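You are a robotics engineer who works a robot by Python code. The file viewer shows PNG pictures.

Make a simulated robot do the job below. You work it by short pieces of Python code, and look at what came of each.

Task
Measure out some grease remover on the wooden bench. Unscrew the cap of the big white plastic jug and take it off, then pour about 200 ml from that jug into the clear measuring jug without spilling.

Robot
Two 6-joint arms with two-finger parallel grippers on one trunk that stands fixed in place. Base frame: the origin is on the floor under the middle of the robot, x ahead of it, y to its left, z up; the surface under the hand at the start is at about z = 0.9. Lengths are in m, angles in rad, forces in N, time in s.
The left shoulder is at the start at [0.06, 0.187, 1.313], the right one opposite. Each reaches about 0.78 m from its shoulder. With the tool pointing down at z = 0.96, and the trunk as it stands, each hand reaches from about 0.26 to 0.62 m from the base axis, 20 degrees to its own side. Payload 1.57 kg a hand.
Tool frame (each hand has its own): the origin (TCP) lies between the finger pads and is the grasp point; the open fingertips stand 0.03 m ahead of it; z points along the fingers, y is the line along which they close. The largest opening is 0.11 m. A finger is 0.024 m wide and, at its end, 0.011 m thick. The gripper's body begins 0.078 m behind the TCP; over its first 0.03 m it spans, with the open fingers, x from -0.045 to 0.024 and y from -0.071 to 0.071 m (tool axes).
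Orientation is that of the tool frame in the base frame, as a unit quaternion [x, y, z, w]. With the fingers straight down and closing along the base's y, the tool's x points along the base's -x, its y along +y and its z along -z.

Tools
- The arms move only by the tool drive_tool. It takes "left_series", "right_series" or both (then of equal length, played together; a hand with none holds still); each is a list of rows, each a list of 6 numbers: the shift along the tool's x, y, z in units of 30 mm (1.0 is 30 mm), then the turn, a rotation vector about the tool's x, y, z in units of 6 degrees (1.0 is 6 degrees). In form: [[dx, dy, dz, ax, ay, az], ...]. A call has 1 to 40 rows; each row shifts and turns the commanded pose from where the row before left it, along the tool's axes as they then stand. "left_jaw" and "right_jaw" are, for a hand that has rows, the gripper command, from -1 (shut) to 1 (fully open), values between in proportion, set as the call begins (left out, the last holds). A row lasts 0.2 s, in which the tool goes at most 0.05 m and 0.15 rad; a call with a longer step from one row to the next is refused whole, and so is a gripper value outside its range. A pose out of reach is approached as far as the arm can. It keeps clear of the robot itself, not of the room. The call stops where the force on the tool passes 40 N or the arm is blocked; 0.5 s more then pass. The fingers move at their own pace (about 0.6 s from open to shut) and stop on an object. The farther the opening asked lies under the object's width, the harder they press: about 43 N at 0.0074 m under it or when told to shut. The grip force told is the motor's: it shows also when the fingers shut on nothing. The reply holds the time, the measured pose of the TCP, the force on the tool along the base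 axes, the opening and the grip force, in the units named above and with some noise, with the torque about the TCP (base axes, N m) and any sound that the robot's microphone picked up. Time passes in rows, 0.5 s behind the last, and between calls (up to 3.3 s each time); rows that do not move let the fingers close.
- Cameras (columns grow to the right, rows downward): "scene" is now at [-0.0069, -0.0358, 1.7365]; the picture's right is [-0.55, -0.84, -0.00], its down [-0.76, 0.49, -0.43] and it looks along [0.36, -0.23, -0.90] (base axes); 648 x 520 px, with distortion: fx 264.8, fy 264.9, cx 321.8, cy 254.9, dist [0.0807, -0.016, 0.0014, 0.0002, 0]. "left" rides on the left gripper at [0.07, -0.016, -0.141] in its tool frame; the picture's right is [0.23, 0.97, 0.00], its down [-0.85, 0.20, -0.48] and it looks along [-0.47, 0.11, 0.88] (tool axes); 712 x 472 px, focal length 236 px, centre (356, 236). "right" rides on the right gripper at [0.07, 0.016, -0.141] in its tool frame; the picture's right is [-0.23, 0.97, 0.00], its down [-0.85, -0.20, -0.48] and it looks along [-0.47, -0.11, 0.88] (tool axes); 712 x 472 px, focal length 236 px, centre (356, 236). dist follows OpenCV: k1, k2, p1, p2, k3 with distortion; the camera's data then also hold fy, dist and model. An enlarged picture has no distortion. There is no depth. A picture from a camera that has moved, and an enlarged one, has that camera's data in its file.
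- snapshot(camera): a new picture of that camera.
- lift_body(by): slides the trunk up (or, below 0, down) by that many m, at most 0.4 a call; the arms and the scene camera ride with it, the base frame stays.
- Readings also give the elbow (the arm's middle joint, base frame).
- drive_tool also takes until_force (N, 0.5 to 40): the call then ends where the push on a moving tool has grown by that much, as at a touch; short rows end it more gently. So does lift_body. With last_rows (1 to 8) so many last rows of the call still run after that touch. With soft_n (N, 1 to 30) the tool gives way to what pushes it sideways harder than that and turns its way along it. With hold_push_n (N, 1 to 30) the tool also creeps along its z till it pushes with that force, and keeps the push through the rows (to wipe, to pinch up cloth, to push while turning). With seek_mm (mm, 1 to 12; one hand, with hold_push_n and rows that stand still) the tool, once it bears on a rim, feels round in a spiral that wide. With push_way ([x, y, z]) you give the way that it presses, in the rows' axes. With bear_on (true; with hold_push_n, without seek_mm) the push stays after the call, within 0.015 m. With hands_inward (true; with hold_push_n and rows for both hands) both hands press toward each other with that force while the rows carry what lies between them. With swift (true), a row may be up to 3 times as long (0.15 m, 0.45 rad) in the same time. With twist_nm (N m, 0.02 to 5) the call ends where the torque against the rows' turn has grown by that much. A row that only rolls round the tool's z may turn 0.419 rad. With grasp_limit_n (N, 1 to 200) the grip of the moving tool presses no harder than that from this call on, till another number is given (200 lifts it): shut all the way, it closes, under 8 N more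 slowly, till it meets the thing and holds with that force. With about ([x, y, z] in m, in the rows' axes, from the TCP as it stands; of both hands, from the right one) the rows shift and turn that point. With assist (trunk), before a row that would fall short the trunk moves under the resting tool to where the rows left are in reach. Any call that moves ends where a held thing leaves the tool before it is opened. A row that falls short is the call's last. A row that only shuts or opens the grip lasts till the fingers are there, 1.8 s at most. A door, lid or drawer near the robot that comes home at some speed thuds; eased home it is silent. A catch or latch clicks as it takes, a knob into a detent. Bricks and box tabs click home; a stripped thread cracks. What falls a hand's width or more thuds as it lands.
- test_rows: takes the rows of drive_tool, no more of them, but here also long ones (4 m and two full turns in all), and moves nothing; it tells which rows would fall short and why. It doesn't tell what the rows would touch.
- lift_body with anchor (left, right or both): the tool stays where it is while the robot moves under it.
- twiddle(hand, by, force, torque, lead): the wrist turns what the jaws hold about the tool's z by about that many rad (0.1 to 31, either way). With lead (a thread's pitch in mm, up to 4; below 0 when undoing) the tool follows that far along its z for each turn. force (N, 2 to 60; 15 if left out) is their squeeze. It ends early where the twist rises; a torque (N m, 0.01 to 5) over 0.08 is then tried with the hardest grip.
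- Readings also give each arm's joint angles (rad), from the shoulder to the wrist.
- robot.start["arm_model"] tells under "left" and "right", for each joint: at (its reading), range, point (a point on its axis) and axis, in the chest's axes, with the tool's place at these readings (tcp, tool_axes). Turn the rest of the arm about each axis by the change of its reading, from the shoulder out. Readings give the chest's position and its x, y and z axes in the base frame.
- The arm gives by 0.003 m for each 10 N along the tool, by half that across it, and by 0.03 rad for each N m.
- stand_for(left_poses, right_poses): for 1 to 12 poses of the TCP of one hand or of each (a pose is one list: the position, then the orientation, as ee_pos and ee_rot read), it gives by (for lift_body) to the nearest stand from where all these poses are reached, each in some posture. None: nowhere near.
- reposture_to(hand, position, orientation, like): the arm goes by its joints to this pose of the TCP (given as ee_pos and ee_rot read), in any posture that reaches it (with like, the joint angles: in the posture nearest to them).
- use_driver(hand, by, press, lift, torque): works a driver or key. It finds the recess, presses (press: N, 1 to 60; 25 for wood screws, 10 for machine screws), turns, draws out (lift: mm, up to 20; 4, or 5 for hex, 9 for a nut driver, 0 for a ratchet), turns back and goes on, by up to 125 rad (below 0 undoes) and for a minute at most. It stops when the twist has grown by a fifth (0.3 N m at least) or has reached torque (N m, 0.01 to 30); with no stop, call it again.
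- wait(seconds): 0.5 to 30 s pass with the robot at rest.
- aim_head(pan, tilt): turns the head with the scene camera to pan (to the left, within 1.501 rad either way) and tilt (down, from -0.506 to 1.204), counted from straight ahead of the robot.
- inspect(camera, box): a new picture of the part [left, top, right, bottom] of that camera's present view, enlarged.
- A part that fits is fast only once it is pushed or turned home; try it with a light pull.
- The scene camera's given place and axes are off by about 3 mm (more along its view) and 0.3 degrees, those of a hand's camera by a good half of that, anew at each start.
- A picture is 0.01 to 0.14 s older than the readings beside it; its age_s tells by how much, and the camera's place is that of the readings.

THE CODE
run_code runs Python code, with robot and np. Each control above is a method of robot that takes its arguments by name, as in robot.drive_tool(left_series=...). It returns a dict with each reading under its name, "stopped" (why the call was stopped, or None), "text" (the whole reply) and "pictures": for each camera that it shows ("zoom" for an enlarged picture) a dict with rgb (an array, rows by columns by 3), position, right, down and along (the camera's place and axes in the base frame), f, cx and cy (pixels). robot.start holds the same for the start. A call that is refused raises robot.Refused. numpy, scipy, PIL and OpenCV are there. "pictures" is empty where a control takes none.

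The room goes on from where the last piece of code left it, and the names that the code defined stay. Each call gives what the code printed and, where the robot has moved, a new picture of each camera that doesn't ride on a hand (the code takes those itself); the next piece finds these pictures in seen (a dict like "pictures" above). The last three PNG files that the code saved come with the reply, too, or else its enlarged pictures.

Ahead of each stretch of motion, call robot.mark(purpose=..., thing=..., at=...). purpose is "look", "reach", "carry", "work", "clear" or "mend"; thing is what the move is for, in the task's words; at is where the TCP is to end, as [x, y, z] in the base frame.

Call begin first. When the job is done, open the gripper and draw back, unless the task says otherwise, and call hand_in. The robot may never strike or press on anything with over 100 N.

Request:
begin()

```text
The code runs in /workdir/runs/start0.
t: 0.0
left_ee_pos: [0.4077, -0.0235, 1.3348]
left_ee_rot: [0.0, 1.0, 0.002, -0.001]
left_force: [-0.2, 0.2, -0.1]
left_ft_torque: [-0.01, 0.0, 0.01]
left_finger_gap: 0.1101
left_finger_force: 0.1
left_joint angles: [-0.545, 0.436, 0.0, 1.187, 0.0, 1.517, 0.545]
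left_elbow: [0.1875, 0.1131, 1.5555]
right_ee_pos: [0.3544, -0.4527, 1.3052]
right_ee_rot: [-0.001, 1.0, 0.001, -0.001]
right_force: [-0.5, -0.8, -0.2]
right_ft_torque: [0.0, 0.0, 0.03]
right_finger_gap: 0.1101
right_finger_force: 0.1
right_joint angles: [0.733, 0.393, 0.0, 1.372, 0.0, 1.377, -0.733]
right_elbow: [0.1627, -0.2821, 1.5642]
trunk travel left (down, up): [-0.841, 0.149]
chest position: [0.002, -0.0023, 1.3128]
chest axes: [[1.0, 0.0004, -0.001], [-0.0004, 1.0, 0.0013], [0.001, -0.0013, 1.0]]
head pan, tilt: [-0.578, 1.126]
at 0 s; pictures: scene
```

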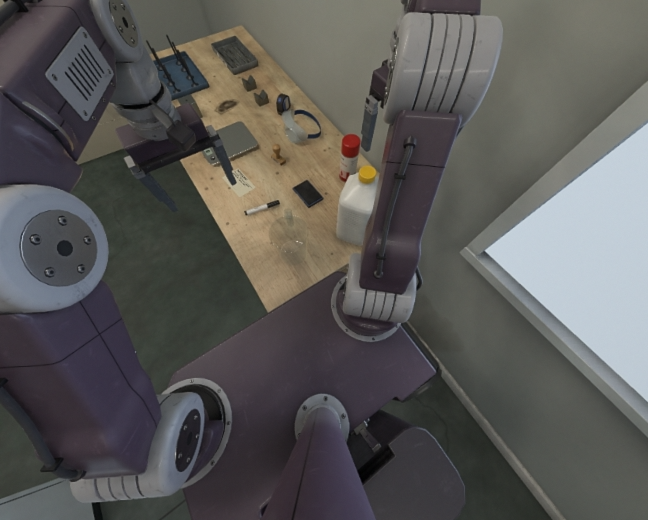

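```python
import json
from PIL import Image
print(robot.start.keys())
print(robot.start['arm_model'])
def save(p,name,scale=1):
    im=Image.fromarray(p['rgb'].astype(np.uint8))
    if scale!=1: im=im.resize((int(im.width*scale),int(im.height*scale)),Image.LANCZOS)
    im.save(name)
r=robot.inspect(camera='scene',box=[250,120,410,280]); z0=r['pictures']['zoom']; save(z0,'z0.png')
print({k:v for k,v in z0.items() if k!='rgb'}, z0['rgb'].shape)
L0=robot.snapshot(camera='left')['pictures']['left']; R0=robot.snapshot(camera='right')['pictures']['right']
save(L0,'l0.png',1.5); save(R0,'r0.png',1.5)
print({k:v for k,v in L0.items() if k!='rgb'})
print({k:v for k,v in R0.items() if k!='rgb'})
```

```text
dict_keys(['stopped', 'text', 't', 'left_ee_pos', 'left_ee_rot', 'left_force', 'left_ft_torque', 'left_finger_gap', 'left_finger_force', 'left_joint angles', 'left_elbow', 'right_ee_pos', 'right_ee_rot', 'right_force', 'right_ft_torque', 'right_finger_gap', 'right_finger_force', 'right_joint angles', 'right_elbow', 'trunk travel left (down, up)', 'chest position', 'chest axes', 'head pan, tilt', 'pictures', 'arm_model'])
{'left': {'at': [-0.54419, 0.43686, 0.0, 1.18717, 0.00017, 1.51739, 0.54454], 'range': [[-2.25147, 2.25147], [-0.31416, 2.70526], [0.0, 0.0], [0.03491, 2.56563], [-2.86234, 2.86234], [-0.95993, 2.00713], [-3.00197, 3.00197]], 'point': [[0.0588, 0.1889, -0.0999], [0.0587, 0.1891, 0.0001], [0.0897, 0.1704, 0.0779], [0.1878, 0.1111, 0.2451], [0.258, 0.0687, 0.2743], [0.404, -0.0197, 0.2655], [0.404, -0.0198, 0.1955]], 'axis': [[-0.001, 0.0013, 1.0], [0.5178, 0.8555, -0.0006], [0.0, 0.0, 0.0], [0.5178, 0.8555, -0.0006], [-0.8544, 0.5171, 0.0517], [0.5177, 0.8555, -0.0009], [-0.0009, 0.0016, 1.0]], 'slides': [False, False, False, False, False, False, False], 'tcp':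 [0.4042, -0.0201, 0.0225], 'tool_axes': [[-1.0, -0.0004, -0.0009], [-0.0004, 1.0, -0.0016], [0.0009, -0.0016, -1.0]]}, 'right': {'at': [0.73339, 0.3934, 0.0, 1.37183, -0.00017, 1.37619, -0.73391], 'range': [[-2.25147, 2.25147], [-0.31416, 2.70526], [0.0, 0.0], [0.03491, 2.56563], [-2.86234, 2.86234], [-0.95993, 2.00713], [-3.00197, 3.00197]], 'point': [[0.0588, -0.1858, -0.0994], [0.0587, -0.1857, 0.0006], [0.083, -0.2076, 0.0798], [0.1627, -0.2793, 0.2519], [0.2261, -0.3364, 0.2693], [0.3507, -0.4487, 0.2366], [0.3508, -0.4488, 0.1666]], 'axis': [[0.001, -0.0013, -1.0], [0.6693, 0.743, -0.0003], [0.0, 0.0, 0.0], [0.6693, 0.743, -0.0003], [0.7292, -0.657, -0.1915], [0.6693, 0.743, -0.0006], [0.001, -0.0017, -1.0]], 'slides': [False, False, False, False, False, False, False], 'tcp': [0.351, -0.4491, -0.0064], 'tool_axes': [[-1.0, -0.0006, -0.001], [-0.0006, 1.0, -0.0017], [0.001, -0.0017, -1.0]]}}
{'position': array([-0.0069, -0.0358,  1.7365]), 'right': array([-5.453e-01, -8.382e-01, -6.000e-04]), 'down': array([-0.7567,  0.4926, -0.4299]), 'along': array([ 0.3606, -0.234 , -0.9029]), 'f': 872.9, 'cx': 297.6, 'cy': 436.9, 'age_s': 0.04} (520, 648, 3)
{'position': array([ 0.3359, -0.0389,  1.4763]), 'right': array([-2.287e-01,  9.735e-01,  9.000e-04]), 'down': array([0.8549, 0.2004, 0.4785]), 'along': array([ 0.4657,  0.1103, -0.8781]), 'f': 236.4, 'cx': 356.0, 'cy': 236.0, 'age_s': 0.043}
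{'position': array([ 0.2845, -0.4355,  1.4467]), 'right': array([ 2.268e-01,  9.740e-01, -1.000e-04]), 'down': array([ 0.8564, -0.1993,  0.4764]), 'along': array([ 0.464 , -0.108 , -0.8792]), 'f': 236.4, 'cx': 356.0, 'cy': 236.0, 'age_s': 0.031}
at 0 s; pictures: z0.png, l0.png, r0.png
```

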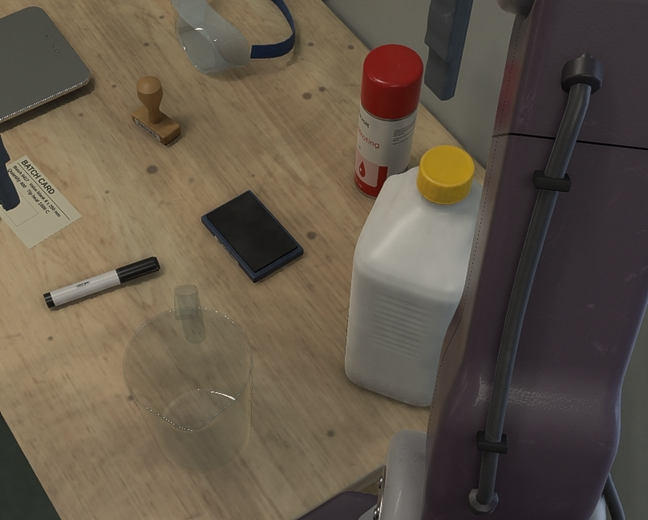

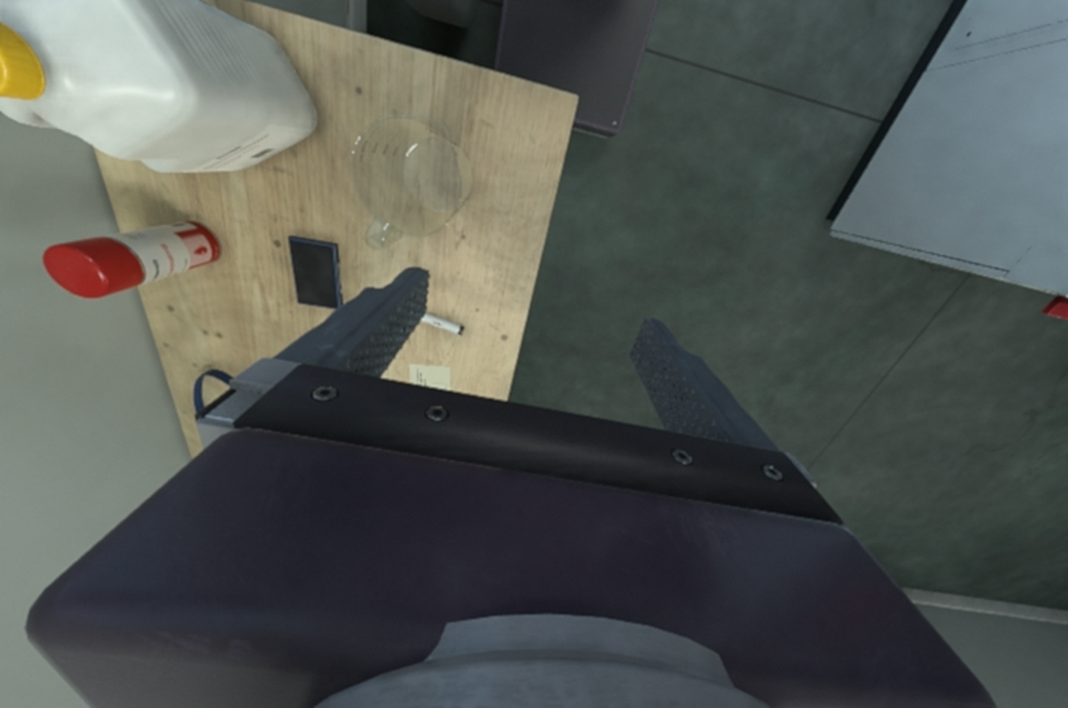

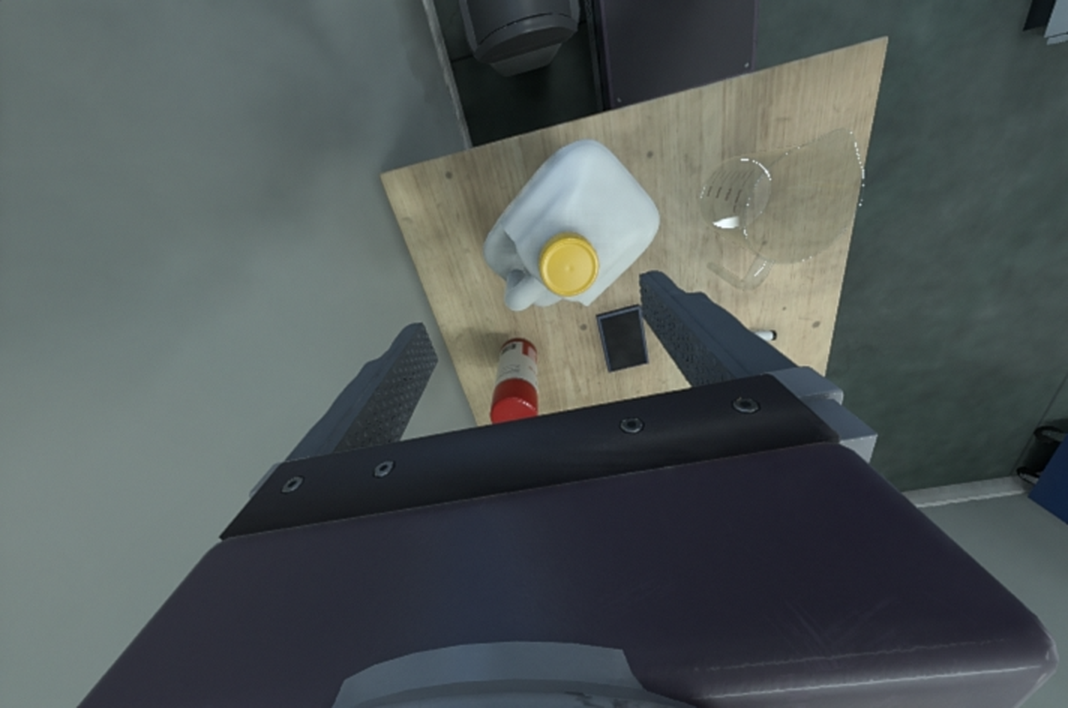

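```python
def insp(cam,box,name=None,scale=1.5):
    p=robot.inspect(camera=cam,box=box)['pictures']['zoom']
    if name: save(p,name,scale)
    return p
zr1=insp('right',[290,80,480,220],'zr1.png')
zl1=insp('left',[0,0,230,150],'zl1.png')
zr2=insp('right',[440,70,620,200],'zr2.png')
for p in (zr1,zl1,zr2): print({k:v for k,v in p.items() if k!='rgb'}, p['rgb'].shape)
```

```text
{'position': array([ 0.2845, -0.4355,  1.4467]), 'right': array([ 2.268e-01,  9.740e-01, -1.000e-04]), 'down': array([ 0.8564, -0.1993,  0.4764]), 'along': array([ 0.464 , -0.108 , -0.8792]), 'f': 797.1, 'cx': 258.2, 'cy': 525.9, 'age_s': 0.031} (472, 712, 3)
{'position': array([ 0.3359, -0.0389,  1.4763]), 'right': array([-2.287e-01,  9.735e-01,  9.000e-04]), 'down': array([0.8549, 0.2004, 0.4785]), 'along': array([ 0.4657,  0.1103, -0.8781]), 'f': 731.9, 'cx': 1102.1, 'cy': 730.6, 'age_s': 0.043} (472, 712, 3)
{'position': array([ 0.2845, -0.4355,  1.4467]), 'right': array([ 2.268e-01,  9.740e-01, -1.000e-04]), 'down': array([ 0.8564, -0.1993,  0.4764]), 'along': array([ 0.464 , -0.108 , -0.8792]), 'f': 858.4, 'cx': -275.8, 'cy': 602.7, 'age_s': 0.031} (472, 712, 3)
at 0 s; pictures: zr1.png, zl1.png, zr2.png
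```

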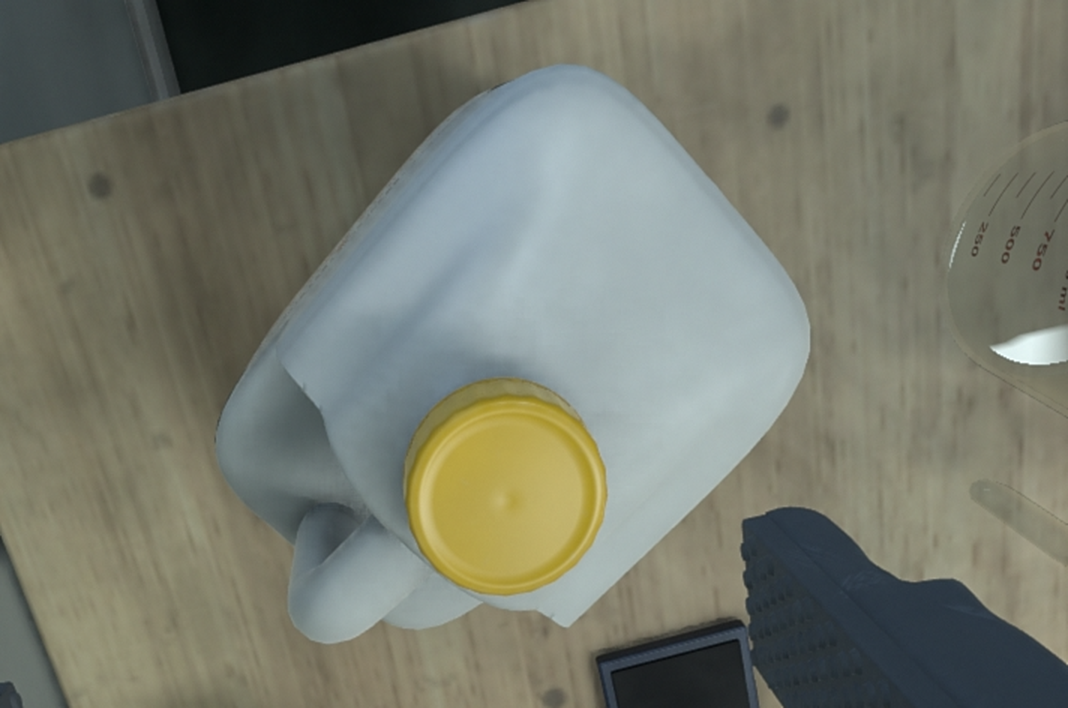

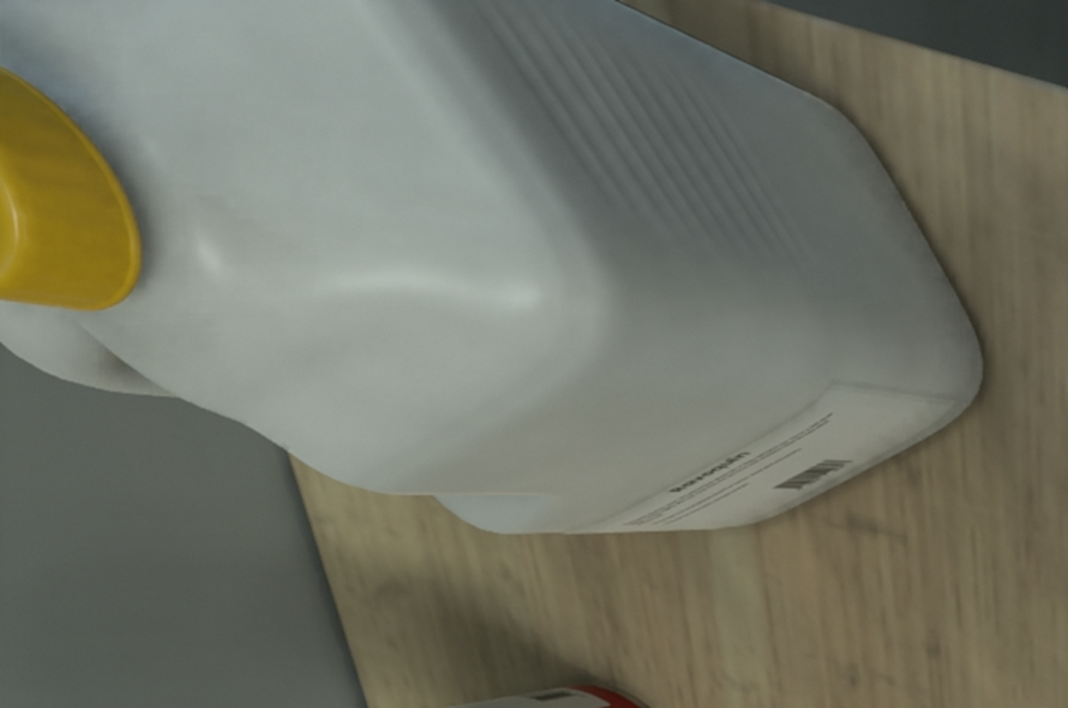

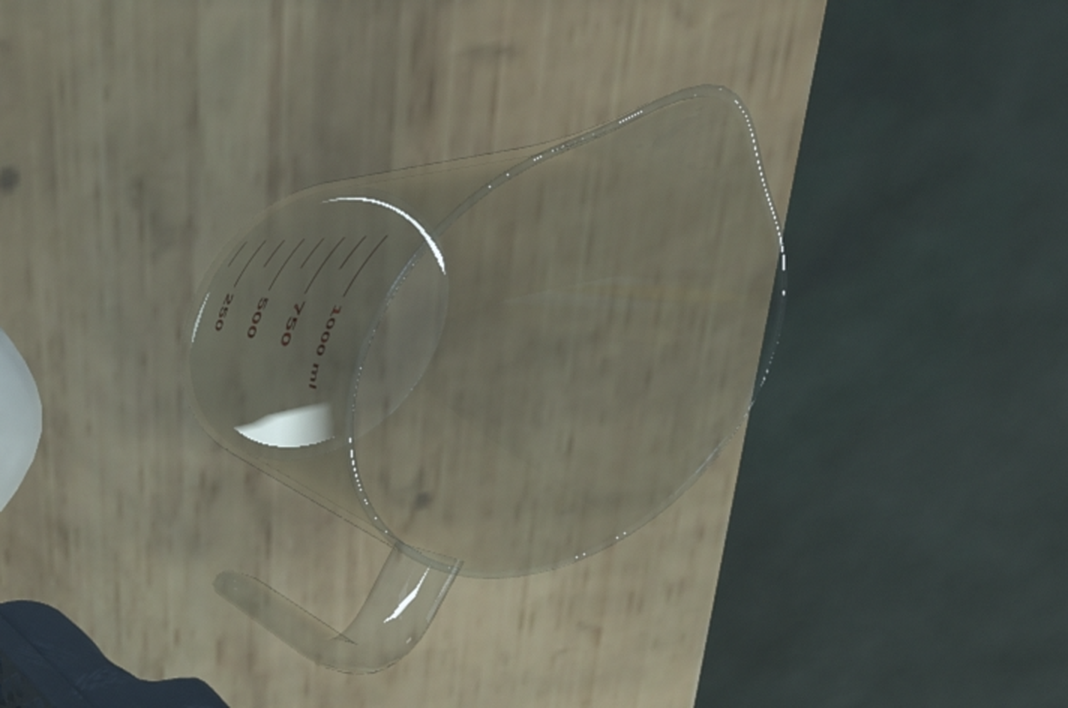

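```python
import cv2
from scipy.spatial.transform import Rotation as Rot
np.set_printoptions(precision=4,suppress=True,linewidth=160)
def ray(p,u,v,s=1.0):
    u=(u+0.5)/s-0.5; v=(v+0.5)/s-0.5
    if 'dist' in p and p['dist'] is not None:
        K=np.array([[p['f'],0,p['cx']],[0,p.get('fy',p['f']),p['cy']],[0,0,1]])
        x,y=cv2.undistortPoints(np.array([[[u,v]]],float),K,np.array(p['dist'],float))[0,0]
    else:
        x=(u-p['cx'])/p['f']; y=(v-p['cy'])/p['f']
    d=np.array(p['along'])+x*np.array(p['right'])+y*np.array(p['down'])
    return np.array(p['position']),d/np.linalg.norm(d)
def onz(p,u,v,z,s=1.0):
    o,d=ray(p,u,v,s); return o+d*(z-o[2])/d[2]
def tri(*rays):
    A=np.zeros((3,3));b=np.zeros(3)
    for o,d in rays:
        M=np.eye(3)-np.outer(d,d);A+=M;b+=M@o
    X=np.linalg.solve(A,b)
    return X,[float(np.linalg.norm(np.cross(X-o,d))) for o,d in rays]
def proj(p,X,s=1.0):
    X=np.atleast_2d(X)-np.array(p['position'])
    c=np.stack([X@np.array(p['right']),X@np.array(p['down']),X@np.array(p['along'])],1)
    if 'dist' in p and p['dist'] is not None:
        K=np.array([[p['f'],0,p['cx']],[0,p.get('fy',p['f']),p['cy']],[0,0,1]])
        uv=cv2.projectPoints(c,np.zeros(3),np.zeros(3),K,np.array(p['dist'],float))[0][:,0]
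    else:
        uv=np.stack([p['cx']+p['f']*c[:,0]/c[:,2],p['cy']+p['f']*c[:,1]/c[:,2]],1)
    return (uv+0.5)*s-0.5
S0=robot.start['pictures']['scene']
print({k:v for k,v in S0.items() if k!='rgb'})
# cap top center
print('cap',tri(ray(z0,447,166),ray(zr1,506,496,1.5)))
# knot
print('knot',tri(ray(z0,331,434),ray(zr1,779,116,1.5),ray(L0,359,90,1.5)))
print('knot2',tri(ray(z0,311.5,235.5),ray(zr1,555,697,1.5)))
print('corner',tri(ray(R0,887,37,1.5),ray(L0,578,96,1.5)))
zs1=insp('scene',[320,150,400,255],'zs1.png')
zs2=insp('scene',[255,195,330,275],'zs2.png')
zl2=insp('left',[210,65,340,175],'zl2.png')
```

```text
{'position': array([-0.0069, -0.0358,  1.7365]), 'right': array([-0.5453, -0.8382, -0.0006]), 'down': array([-0.7567,  0.4926, -0.4299]), 'along': array([ 0.3606, -0.234 , -0.9029]), 'f': 264.8, 'cx': 321.8, 'cy': 254.9, 'fy': 264.9, 'dist': array([ 0.0807, -0.016 ,  0.0014,  0.0002,  0.    ]), 'model': 'radial', 'age_s': 0.04}
cap (array([ 0.3612, -0.425 ,  1.1718]), [0.00035871080512148753, 0.0003587108051216778])
knot (array([ 0.3099, -0.2822,  0.9019]), [0.0013742313890089443, 0.001251841638902544, 0.0017431685251303195])
knot2 (array([ 0.5388, -0.4097,  0.904 ]), [0.00032567054300300065, 0.000325670543002919])
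corner (array([0.2506, 0.0006, 0.8994]), [0.0017931088512694977, 0.0017931088512695159])
at 0 s; pictures: zs1.png, zs2.png, zl2.png
```

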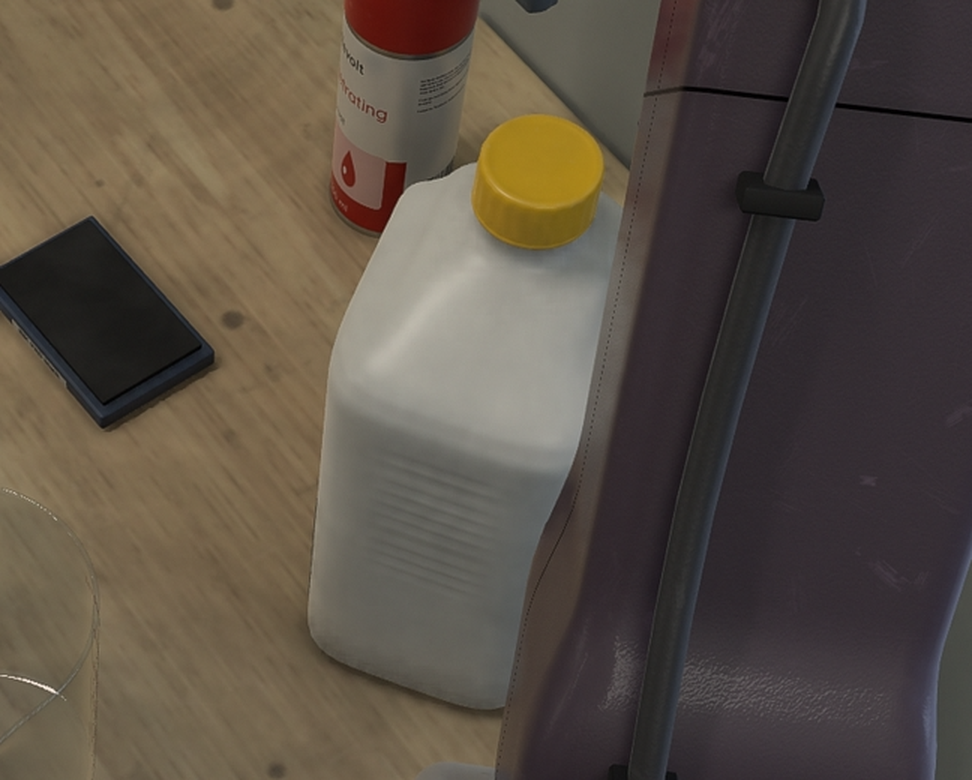

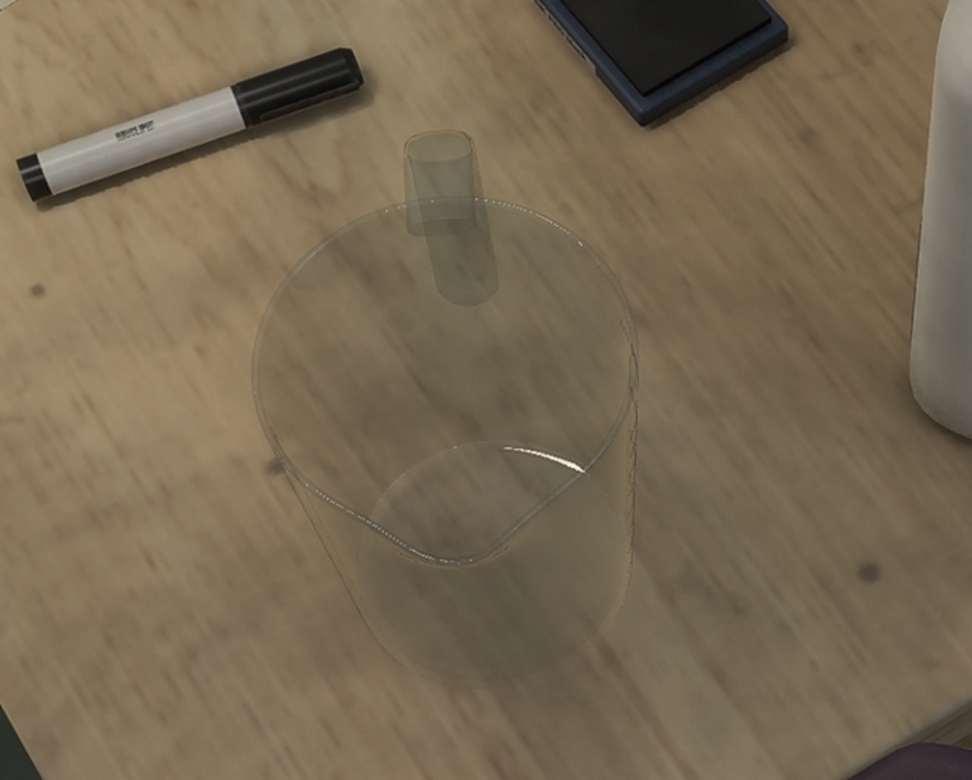

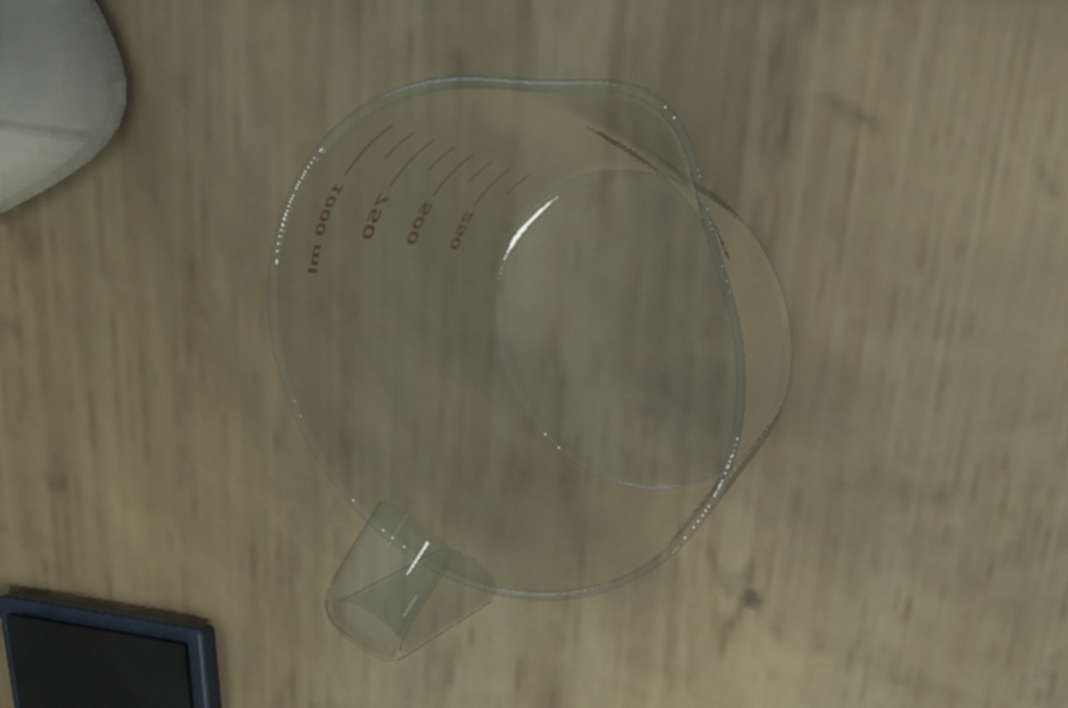

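```python
from scipy.optimize import least_squares
rim_s=[(252,370),(262,310),(300,260),(345,228),(390,208),(500,202),(545,218),(582,243),(615,285),(637,360),(630,400),(610,445),(270,440)]
rim_r=[(352,440),(358,365),(395,285),(435,232),(490,187),(358,500),(385,535),(490,577),(580,556),(625,534),(715,452),(765,380)]
rim_l=[(272,290),(285,215),(320,150),(380,100),(295,410),(352,500),(540,598),(620,585),(685,540),(728,470),(743,380)]
def fitc(sets,x0):
    def res(x):
        out=[]
        for p,pts,s in sets:
            for u,v in pts:
                X=onz(p,u,v,x[2],s); out.append(np.hypot(X[0]-x[0],X[1]-x[1])-x[3])
        return out
    r=least_squares(res,x0); return r.x,np.std(r.fun)
print('rim',fitc([(zs2,rim_s,1.5),(zr2,rim_r,1.5),(zl2,rim_l,1.5)],[0.4,-0.2,1.05,0.06]))
b_s=[(358,560),(380,490),(455,447),(505,446),(582,470),(625,530),(625,600),(560,670),(480,686),(400,660)]
b_r=[(190,365),(207,295),(260,220),(325,200),(380,202),(425,235),(445,275),(440,340),(400,405),(340,440),(215,435)]
b_l=[(497,310),(510,248),(556,198),(630,168),(740,218),(790,340),(650,487),(558,448)]
print('base',fitc([(zs2,b_s,1.5),(zr2,b_r,1.5),(zl2,b_l,1.5)],[0.4,-0.2,0.9,0.05]))
print('spout',tri(ray(zs2,455,563,1.5),ray(zr2,720,87,1.5),ray(zl2,660,98,1.5)))
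print('handle',tri(ray(zs2,438,135,1.5),ray(zr2,370,672,1.5),ray(zl2,360,635,1.5)))
for n,a,b in [(1000,(386,236),(393,124)),(875,(363,237),(414,132)),(750,(344,238),(434,140)),(625,(322,239),(453,147)),(500,(303,240),(474,154)),(375,(284,241),(492,161)),(250,(264,241),(511,168)),(125,(245,242),(529,174))]:
    print(n,tri(ray(zr2,*a,1.5),ray(zl2,*b,1.5)))
cap_s=[(477,160),(490,130),(540,114),(585,128),(603,165),(590,195),(540,212),(495,197)]
cap_r=[(408,495),(430,430),(510,395),(575,420),(606,490),(580,555),(505,594),(440,565)]
print('cap',fitc([(zs1,cap_s,1.5),(zr1,cap_r,1.5)],[0.36,-0.42,1.17,0.02]))
for z in (1.1,1.08,1.05,1.0):
    print(z,[onz(zr1,u,v,z,1.5)[:2] for u,v in [(278,360),(569,627),(560,65),(808,330),(640,100),(790,280)]])
print('table',[onz(R0,u,v,0.9,1.5) for u,v in [(381,174),(887,37),(476,425),(826,372)]])
print('can',tri(ray(z0,392,68),ray(L0,78,268,1.5),ray(R0,513,411,1.5)), onz(R0,518,352,0.9,1.5))
print('pad',[onz(R0,u,v,0.91,1.5) for u,v in [(597,315),(640,305),(648,364),(607,372)]])
print('marker',[onz(z0,u,v,0.908) for u,v in [(46,301),(158,264)]])
```

```text
rim (array([ 0.3879, -0.1706,  1.046 ,  0.0592]), np.float64(0.0012452962301452584))
base (array([ 0.3882, -0.1707,  0.903 ,  0.0482]), np.float64(0.0022393457578603077))
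spout (array([ 0.324 , -0.1389,  1.0474]), [0.001112117278451721, 0.0012197200043078172, 0.0021845436827239544])
handle (array([ 0.4722, -0.2132,  1.0323]), [0.002799419259401857, 0.003978628508894388, 0.0034710149406217044])
1000 (array([ 0.3436, -0.2088,  1.0214]), [0.001397793520465358, 0.001397793520465434])
875 (array([ 0.3443, -0.2084,  1.008 ]), [0.0013365142348399374, 0.0013365142348399567])
750 (array([ 0.345 , -0.2077,  0.9955]), [0.0012777937327858734, 0.001277793732785893])
625 (array([ 0.3457, -0.2074,  0.9814]), [0.0012400184155273155, 0.0012400184155272832])
500 (array([ 0.3464, -0.2065,  0.967 ]), [0.001346606086681212, 0.0013466060866812787])
375 (array([ 0.3472, -0.2059,  0.9527]), [0.0013006421170402504, 0.0013006421170401673])
250 (array([ 0.3479, -0.2054,  0.9366]), [0.0011316594005865096, 0.0011316594005865658])
125 (array([ 0.3486, -0.2048,  0.9204]), [0.0012079750934687204, 0.001207975093468665])
cap (array([ 0.3616, -0.4249,  1.1714,  0.0232]), np.float64(0.0006730686702127192))
1.1 [array([ 0.3294, -0.477 ]), array([ 0.4249, -0.4109]), array([ 0.278, -0.39 ]), array([ 0.3547, -0.334 ]), array([ 0.29  , -0.3716]), array([ 0.3408, -0.3379])]
1.08 [array([ 0.3319, -0.4794]), array([ 0.433 , -0.4095]), array([ 0.2776, -0.3874]), array([ 0.3587, -0.3281]), array([ 0.2903, -0.368 ]), array([ 0.344 , -0.3322])]
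1.05 [array([ 0.3358, -0.483 ]), array([ 0.4452, -0.4074]), array([ 0.277 , -0.3835]), array([ 0.3648, -0.3193]), array([ 0.2908, -0.3624]), array([ 0.3489, -0.3238])]
1.0 [array([ 0.3423, -0.489 ]), array([ 0.4654, -0.4039]), array([ 0.2761, -0.3769]), array([ 0.3749, -0.3047]), array([ 0.2916, -0.3532]), array([ 0.357 , -0.3097])]
table [array([ 0.2507, -0.644 ,  0.9   ]), array([ 0.2524, -0.0003,  0.9   ]), array([ 0.7012, -0.6501,  0.9   ]), array([0.7277, 0.0012, 0.9   ])]
can (array([ 0.5637, -0.5282,  1.0686]), [0.0037130084045133805, 0.001622992676587469, 0.002281688999161483]) [ 0.5622 -0.5293  0.9   ]
pad [array([ 0.5202, -0.3857,  0.91  ]), array([ 0.5188, -0.3162,  0.91  ]), array([ 0.6317, -0.3122,  0.91  ]), array([ 0.6317, -0.3841,  0.91  ])]
marker [array([ 0.6231, -0.1043,  0.908 ]), array([ 0.5987, -0.2359,  0.908 ])]
at 0 s; pictures: none, as the robot has not moved
```

```python
zr3=insp('right',[315,135,405,215],'zr3.png')
zr4=insp('right',[220,0,440,150],'zr4.png')
zs3=insp('scene',[130,0,330,160],'zs3.png')
print('baseboard floor',[onz(S0,u,v,0.0) for u,v in [(440,374),(541,518)]])
print('baseboard floor R',[onz(R0,u,v,0.0,1.5) for u,v in [(433,0),(471,146)]])
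```

```text
baseboard floor [array([-0.3346, -0.6448,  0.    ]), array([-1.0071, -0.6029,  0.    ])]
baseboard floor R [array([-0.2027, -0.6351,  0.    ]), array([ 0.1854, -0.6411,  0.    ])]
at 0 s; pictures: zr3.png, zr4.png, zs3.png
```

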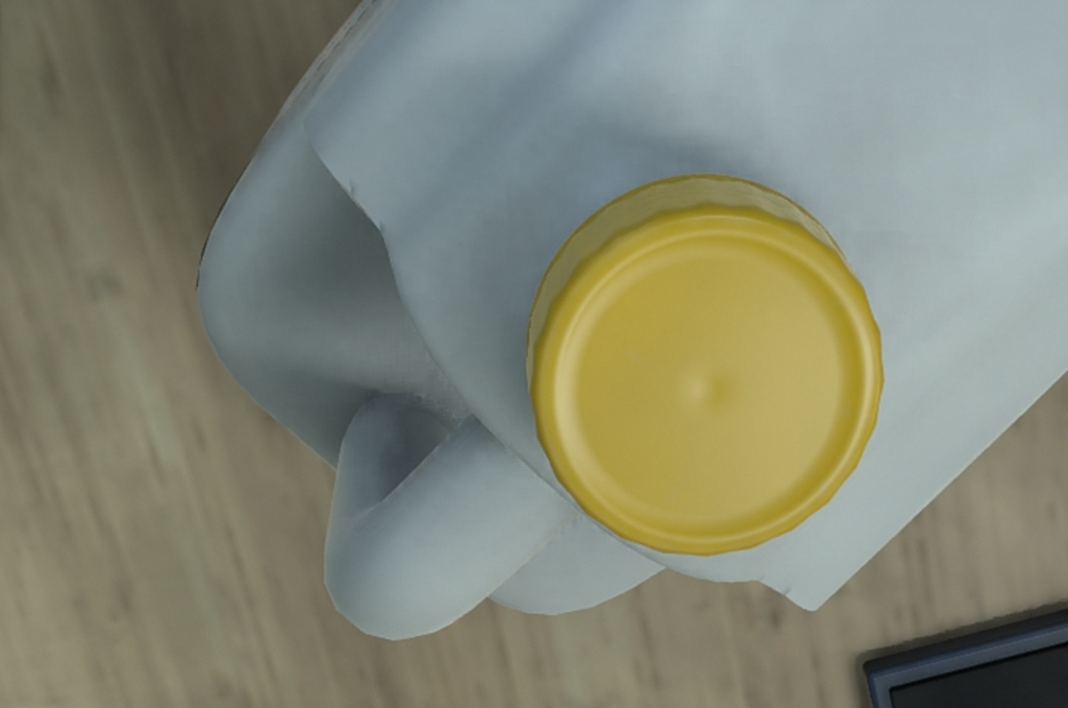

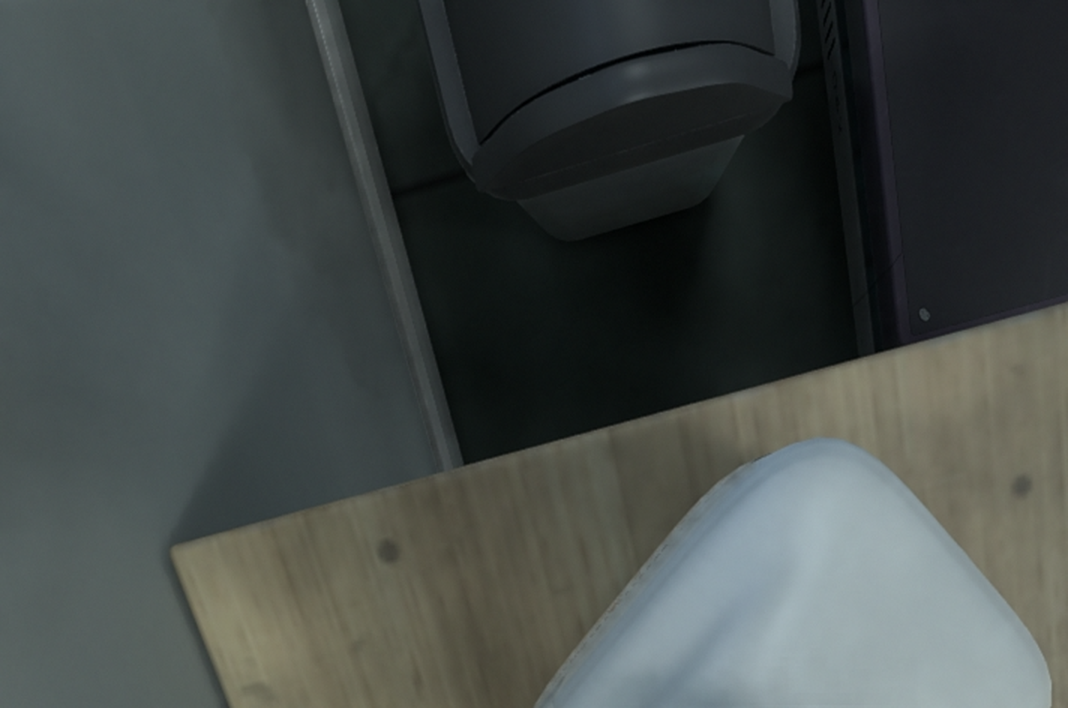

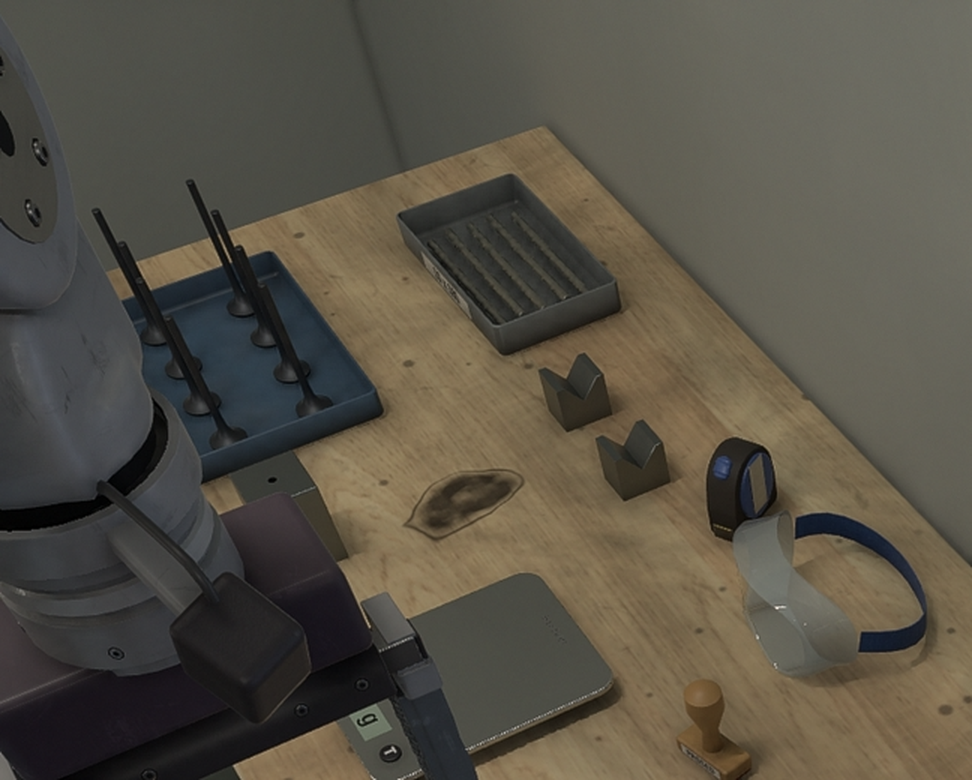

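```python
def sdf(P,x):
    cx,cy,yaw,a,b,r=x[:6]
    d=P[...,:2]-np.array([cx,cy]); c,s=np.cos(yaw),np.sin(yaw)
    u=np.abs(d[...,0]*c+d[...,1]*s)-(a-r); v=np.abs(-d[...,0]*s+d[...,1]*c)-(b-r)
    return np.hypot(np.maximum(u,0),np.maximum(v,0))+np.minimum(np.maximum(u,v),0)-r
def sil(p,u,v,x,s=1.5):
    o,d=ray(p,u,v,s); t=np.linspace(0.3,1.2,3000)
    return sdf(o+t[:,None]*d,x).min()
def res(x):
    zs,zst=x[6:8]; out=[]
    for u,v in [(326,410),(318,500),(310,610)]: out.append(sil(zs1,u,v,x))
    for u,v in [(620,2),(720,50),(805,92),(520,533),(620,532),(715,530)]: out.append(sil(zl1,u,v,x))
    for u,v in [(340,665),(400,688),(470,708)]: out.append(sdf(onz(zs1,u,v,0.908,1.5),x))
    for u,v in [(880,160),(930,250),(970,325),(940,425),(860,472),(790,510)]: out.append(sdf(onz(zl1,u,v,0.908,1.5),x))
    for u,v in [(560,65),(610,75),(660,120),(720,190),(790,280),(809,330),(795,390),(760,440),(660,540),(575,621)]: out.append(sdf(onz(zr1,u,v,zs,1.5),x))
    for u,v in [(217,440),(240,495),(290,540),(410,628),(455,617)]: out.append(sdf(onz(zr1,u,v,zst,1.5),x))
    for u,v in [(300,290),(370,205),(440,125)]: out.append(sdf(onz(zr1,u,v,0.912,1.5),x))
    return out
r=least_squares(res,[0.35,-0.41,np.radians(126),0.075,0.056,0.02,1.09,1.0]); JX=r.x
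print(JX,np.degrees(JX[2]),np.std(r.fun)); print(r.fun)
print('cut corner',tri(ray(zr1,569,627,1.5),ray(zl1,390,493,1.5),ray(zs1,405,188,1.5)))
```

```text
[ 0.3605 -0.4249  2.1874  0.0843  0.0587  0.0322  1.1043  1.021 ] 125.33108690366247 0.0009511946042136673
[-0.0006 -0.0008 -0.0019  0.0012  0.0012  0.0008 -0.0006  0.0002  0.0006 -0.0004  0.0003 -0.0011  0.002   0.0012  0.0007 -0.0002  0.0009  0.0009 -0.0007
 -0.0003 -0.0004 -0.0007 -0.0018 -0.0001 -0.0001  0.0005  0.0009  0.0003  0.0006 -0.0007 -0.0007  0.0014 -0.0007  0.0006 -0.0002 -0.0022]
cut corner (array([ 0.4233, -0.4119,  1.1023]), [0.0009920829754734121, 0.004757906512785753, 0.004889716802797784])
at 0 s; pictures: none, as the robot has not moved
```

```python
JC=np.array([0.3612,-0.4249,0.0]); yaw=JX[2]
U=np.array([np.cos(yaw),np.sin(yaw),0]); V=np.array([-np.sin(yaw),np.cos(yaw),0]); Z=np.array([0,0,1.])
def toJ(X): X=np.asarray(X)-JC; return np.array([X@U,X@V,X[...,2]]).T
def frJ(u,v,z): return JC+u*U+v*V+z*Z
def mirror(r):
    o,d=r; return o-2*((o-JC)@V)*V, d-2*(d@V)*V
for a,b in [((813,609),(308,135)),((760,578),(382,230)),((787,595),(350,192))]:
    X,e=tri(ray(zr3,*a,1.5),mirror(ray(zr3,*b,1.5))); print(toJ(X),e)
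def onv(p,u,v,vv,s=1.5):
    o,d=ray(p,u,v,s); t=(vv-(o-JC)@V)/(d@V); return toJ(o+t*d)
def onu(p,u,v,uu,s=1.5):
    o,d=ray(p,u,v,s); t=(uu-(o-JC)@U)/(d@U); return toJ(o+t*d)
print('handle centre line')
for q in [(520,465),(460,520),(395,570),(385,530),(398,440)]: print(q,onv(zr3,*q,0))
print('cut edge from left cam')
for q in [(560,493),(390,493),(330,475),(285,447),(240,422),(170,395)]: print(q,onu(zl1,*q,-0.026))
print('handle silhouette left')
for q in [(0,340),(50,375),(100,390),(170,396)]: print(q,onv(zl1,*q,-0.011))
print('cap bottom', onu(zs1,535,247,0.0232), onu(zl1,125,190,0.0232), 'front shoulder',onu(zs1,450,440,0.083))
zl3=insp('left',[0,30,120,125],'zl3.png')
zs4=insp('scene',[342,158,386,202],'zs4.png')
```

```text
[-0.0232 -0.057   1.1065] [0.0012760369877982418, 0.001276036987798224]
[-0.023  -0.0407  1.1228] [0.0006289714179072529, 0.0006289714179072317]
[-0.0228 -0.0475  1.1187] [0.0007307535358383912, 0.0007307535358384083]
handle centre line
(520, 465) [-0.0366 -0.      1.1177]
(460, 520) [-0.0515  0.      1.1119]
(395, 570) [-0.069   0.      1.0995]
(385, 530) [-0.0742  0.      1.0665]
(398, 440) [-0.0743  0.      1.0066]
cut edge from left cam
(560, 493) [-0.026  -0.0565  1.0351]
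(390, 493) [-0.026  -0.0568  1.0946]
(330, 475) [-0.026  -0.0518  1.1076]
(285, 447) [-0.026  -0.0444  1.1134]
(240, 422) [-0.026  -0.0382  1.1195]
(170, 395) [-0.026  -0.0323  1.1309]
handle silhouette left
(0, 340) [-0.048  -0.011   1.1373]
(50, 375) [-0.064  -0.011   1.1191]
(100, 390) [-0.0703 -0.011   1.1047]
(170, 396) [-0.071  -0.011   1.0874]
cap bottom [0.0232 0.0074 1.154 ] [ 0.0232 -0.0101  1.1499] front shoulder [ 0.083  -0.0001  1.1061]
at 0 s; pictures: zl3.png, zs4.png
```

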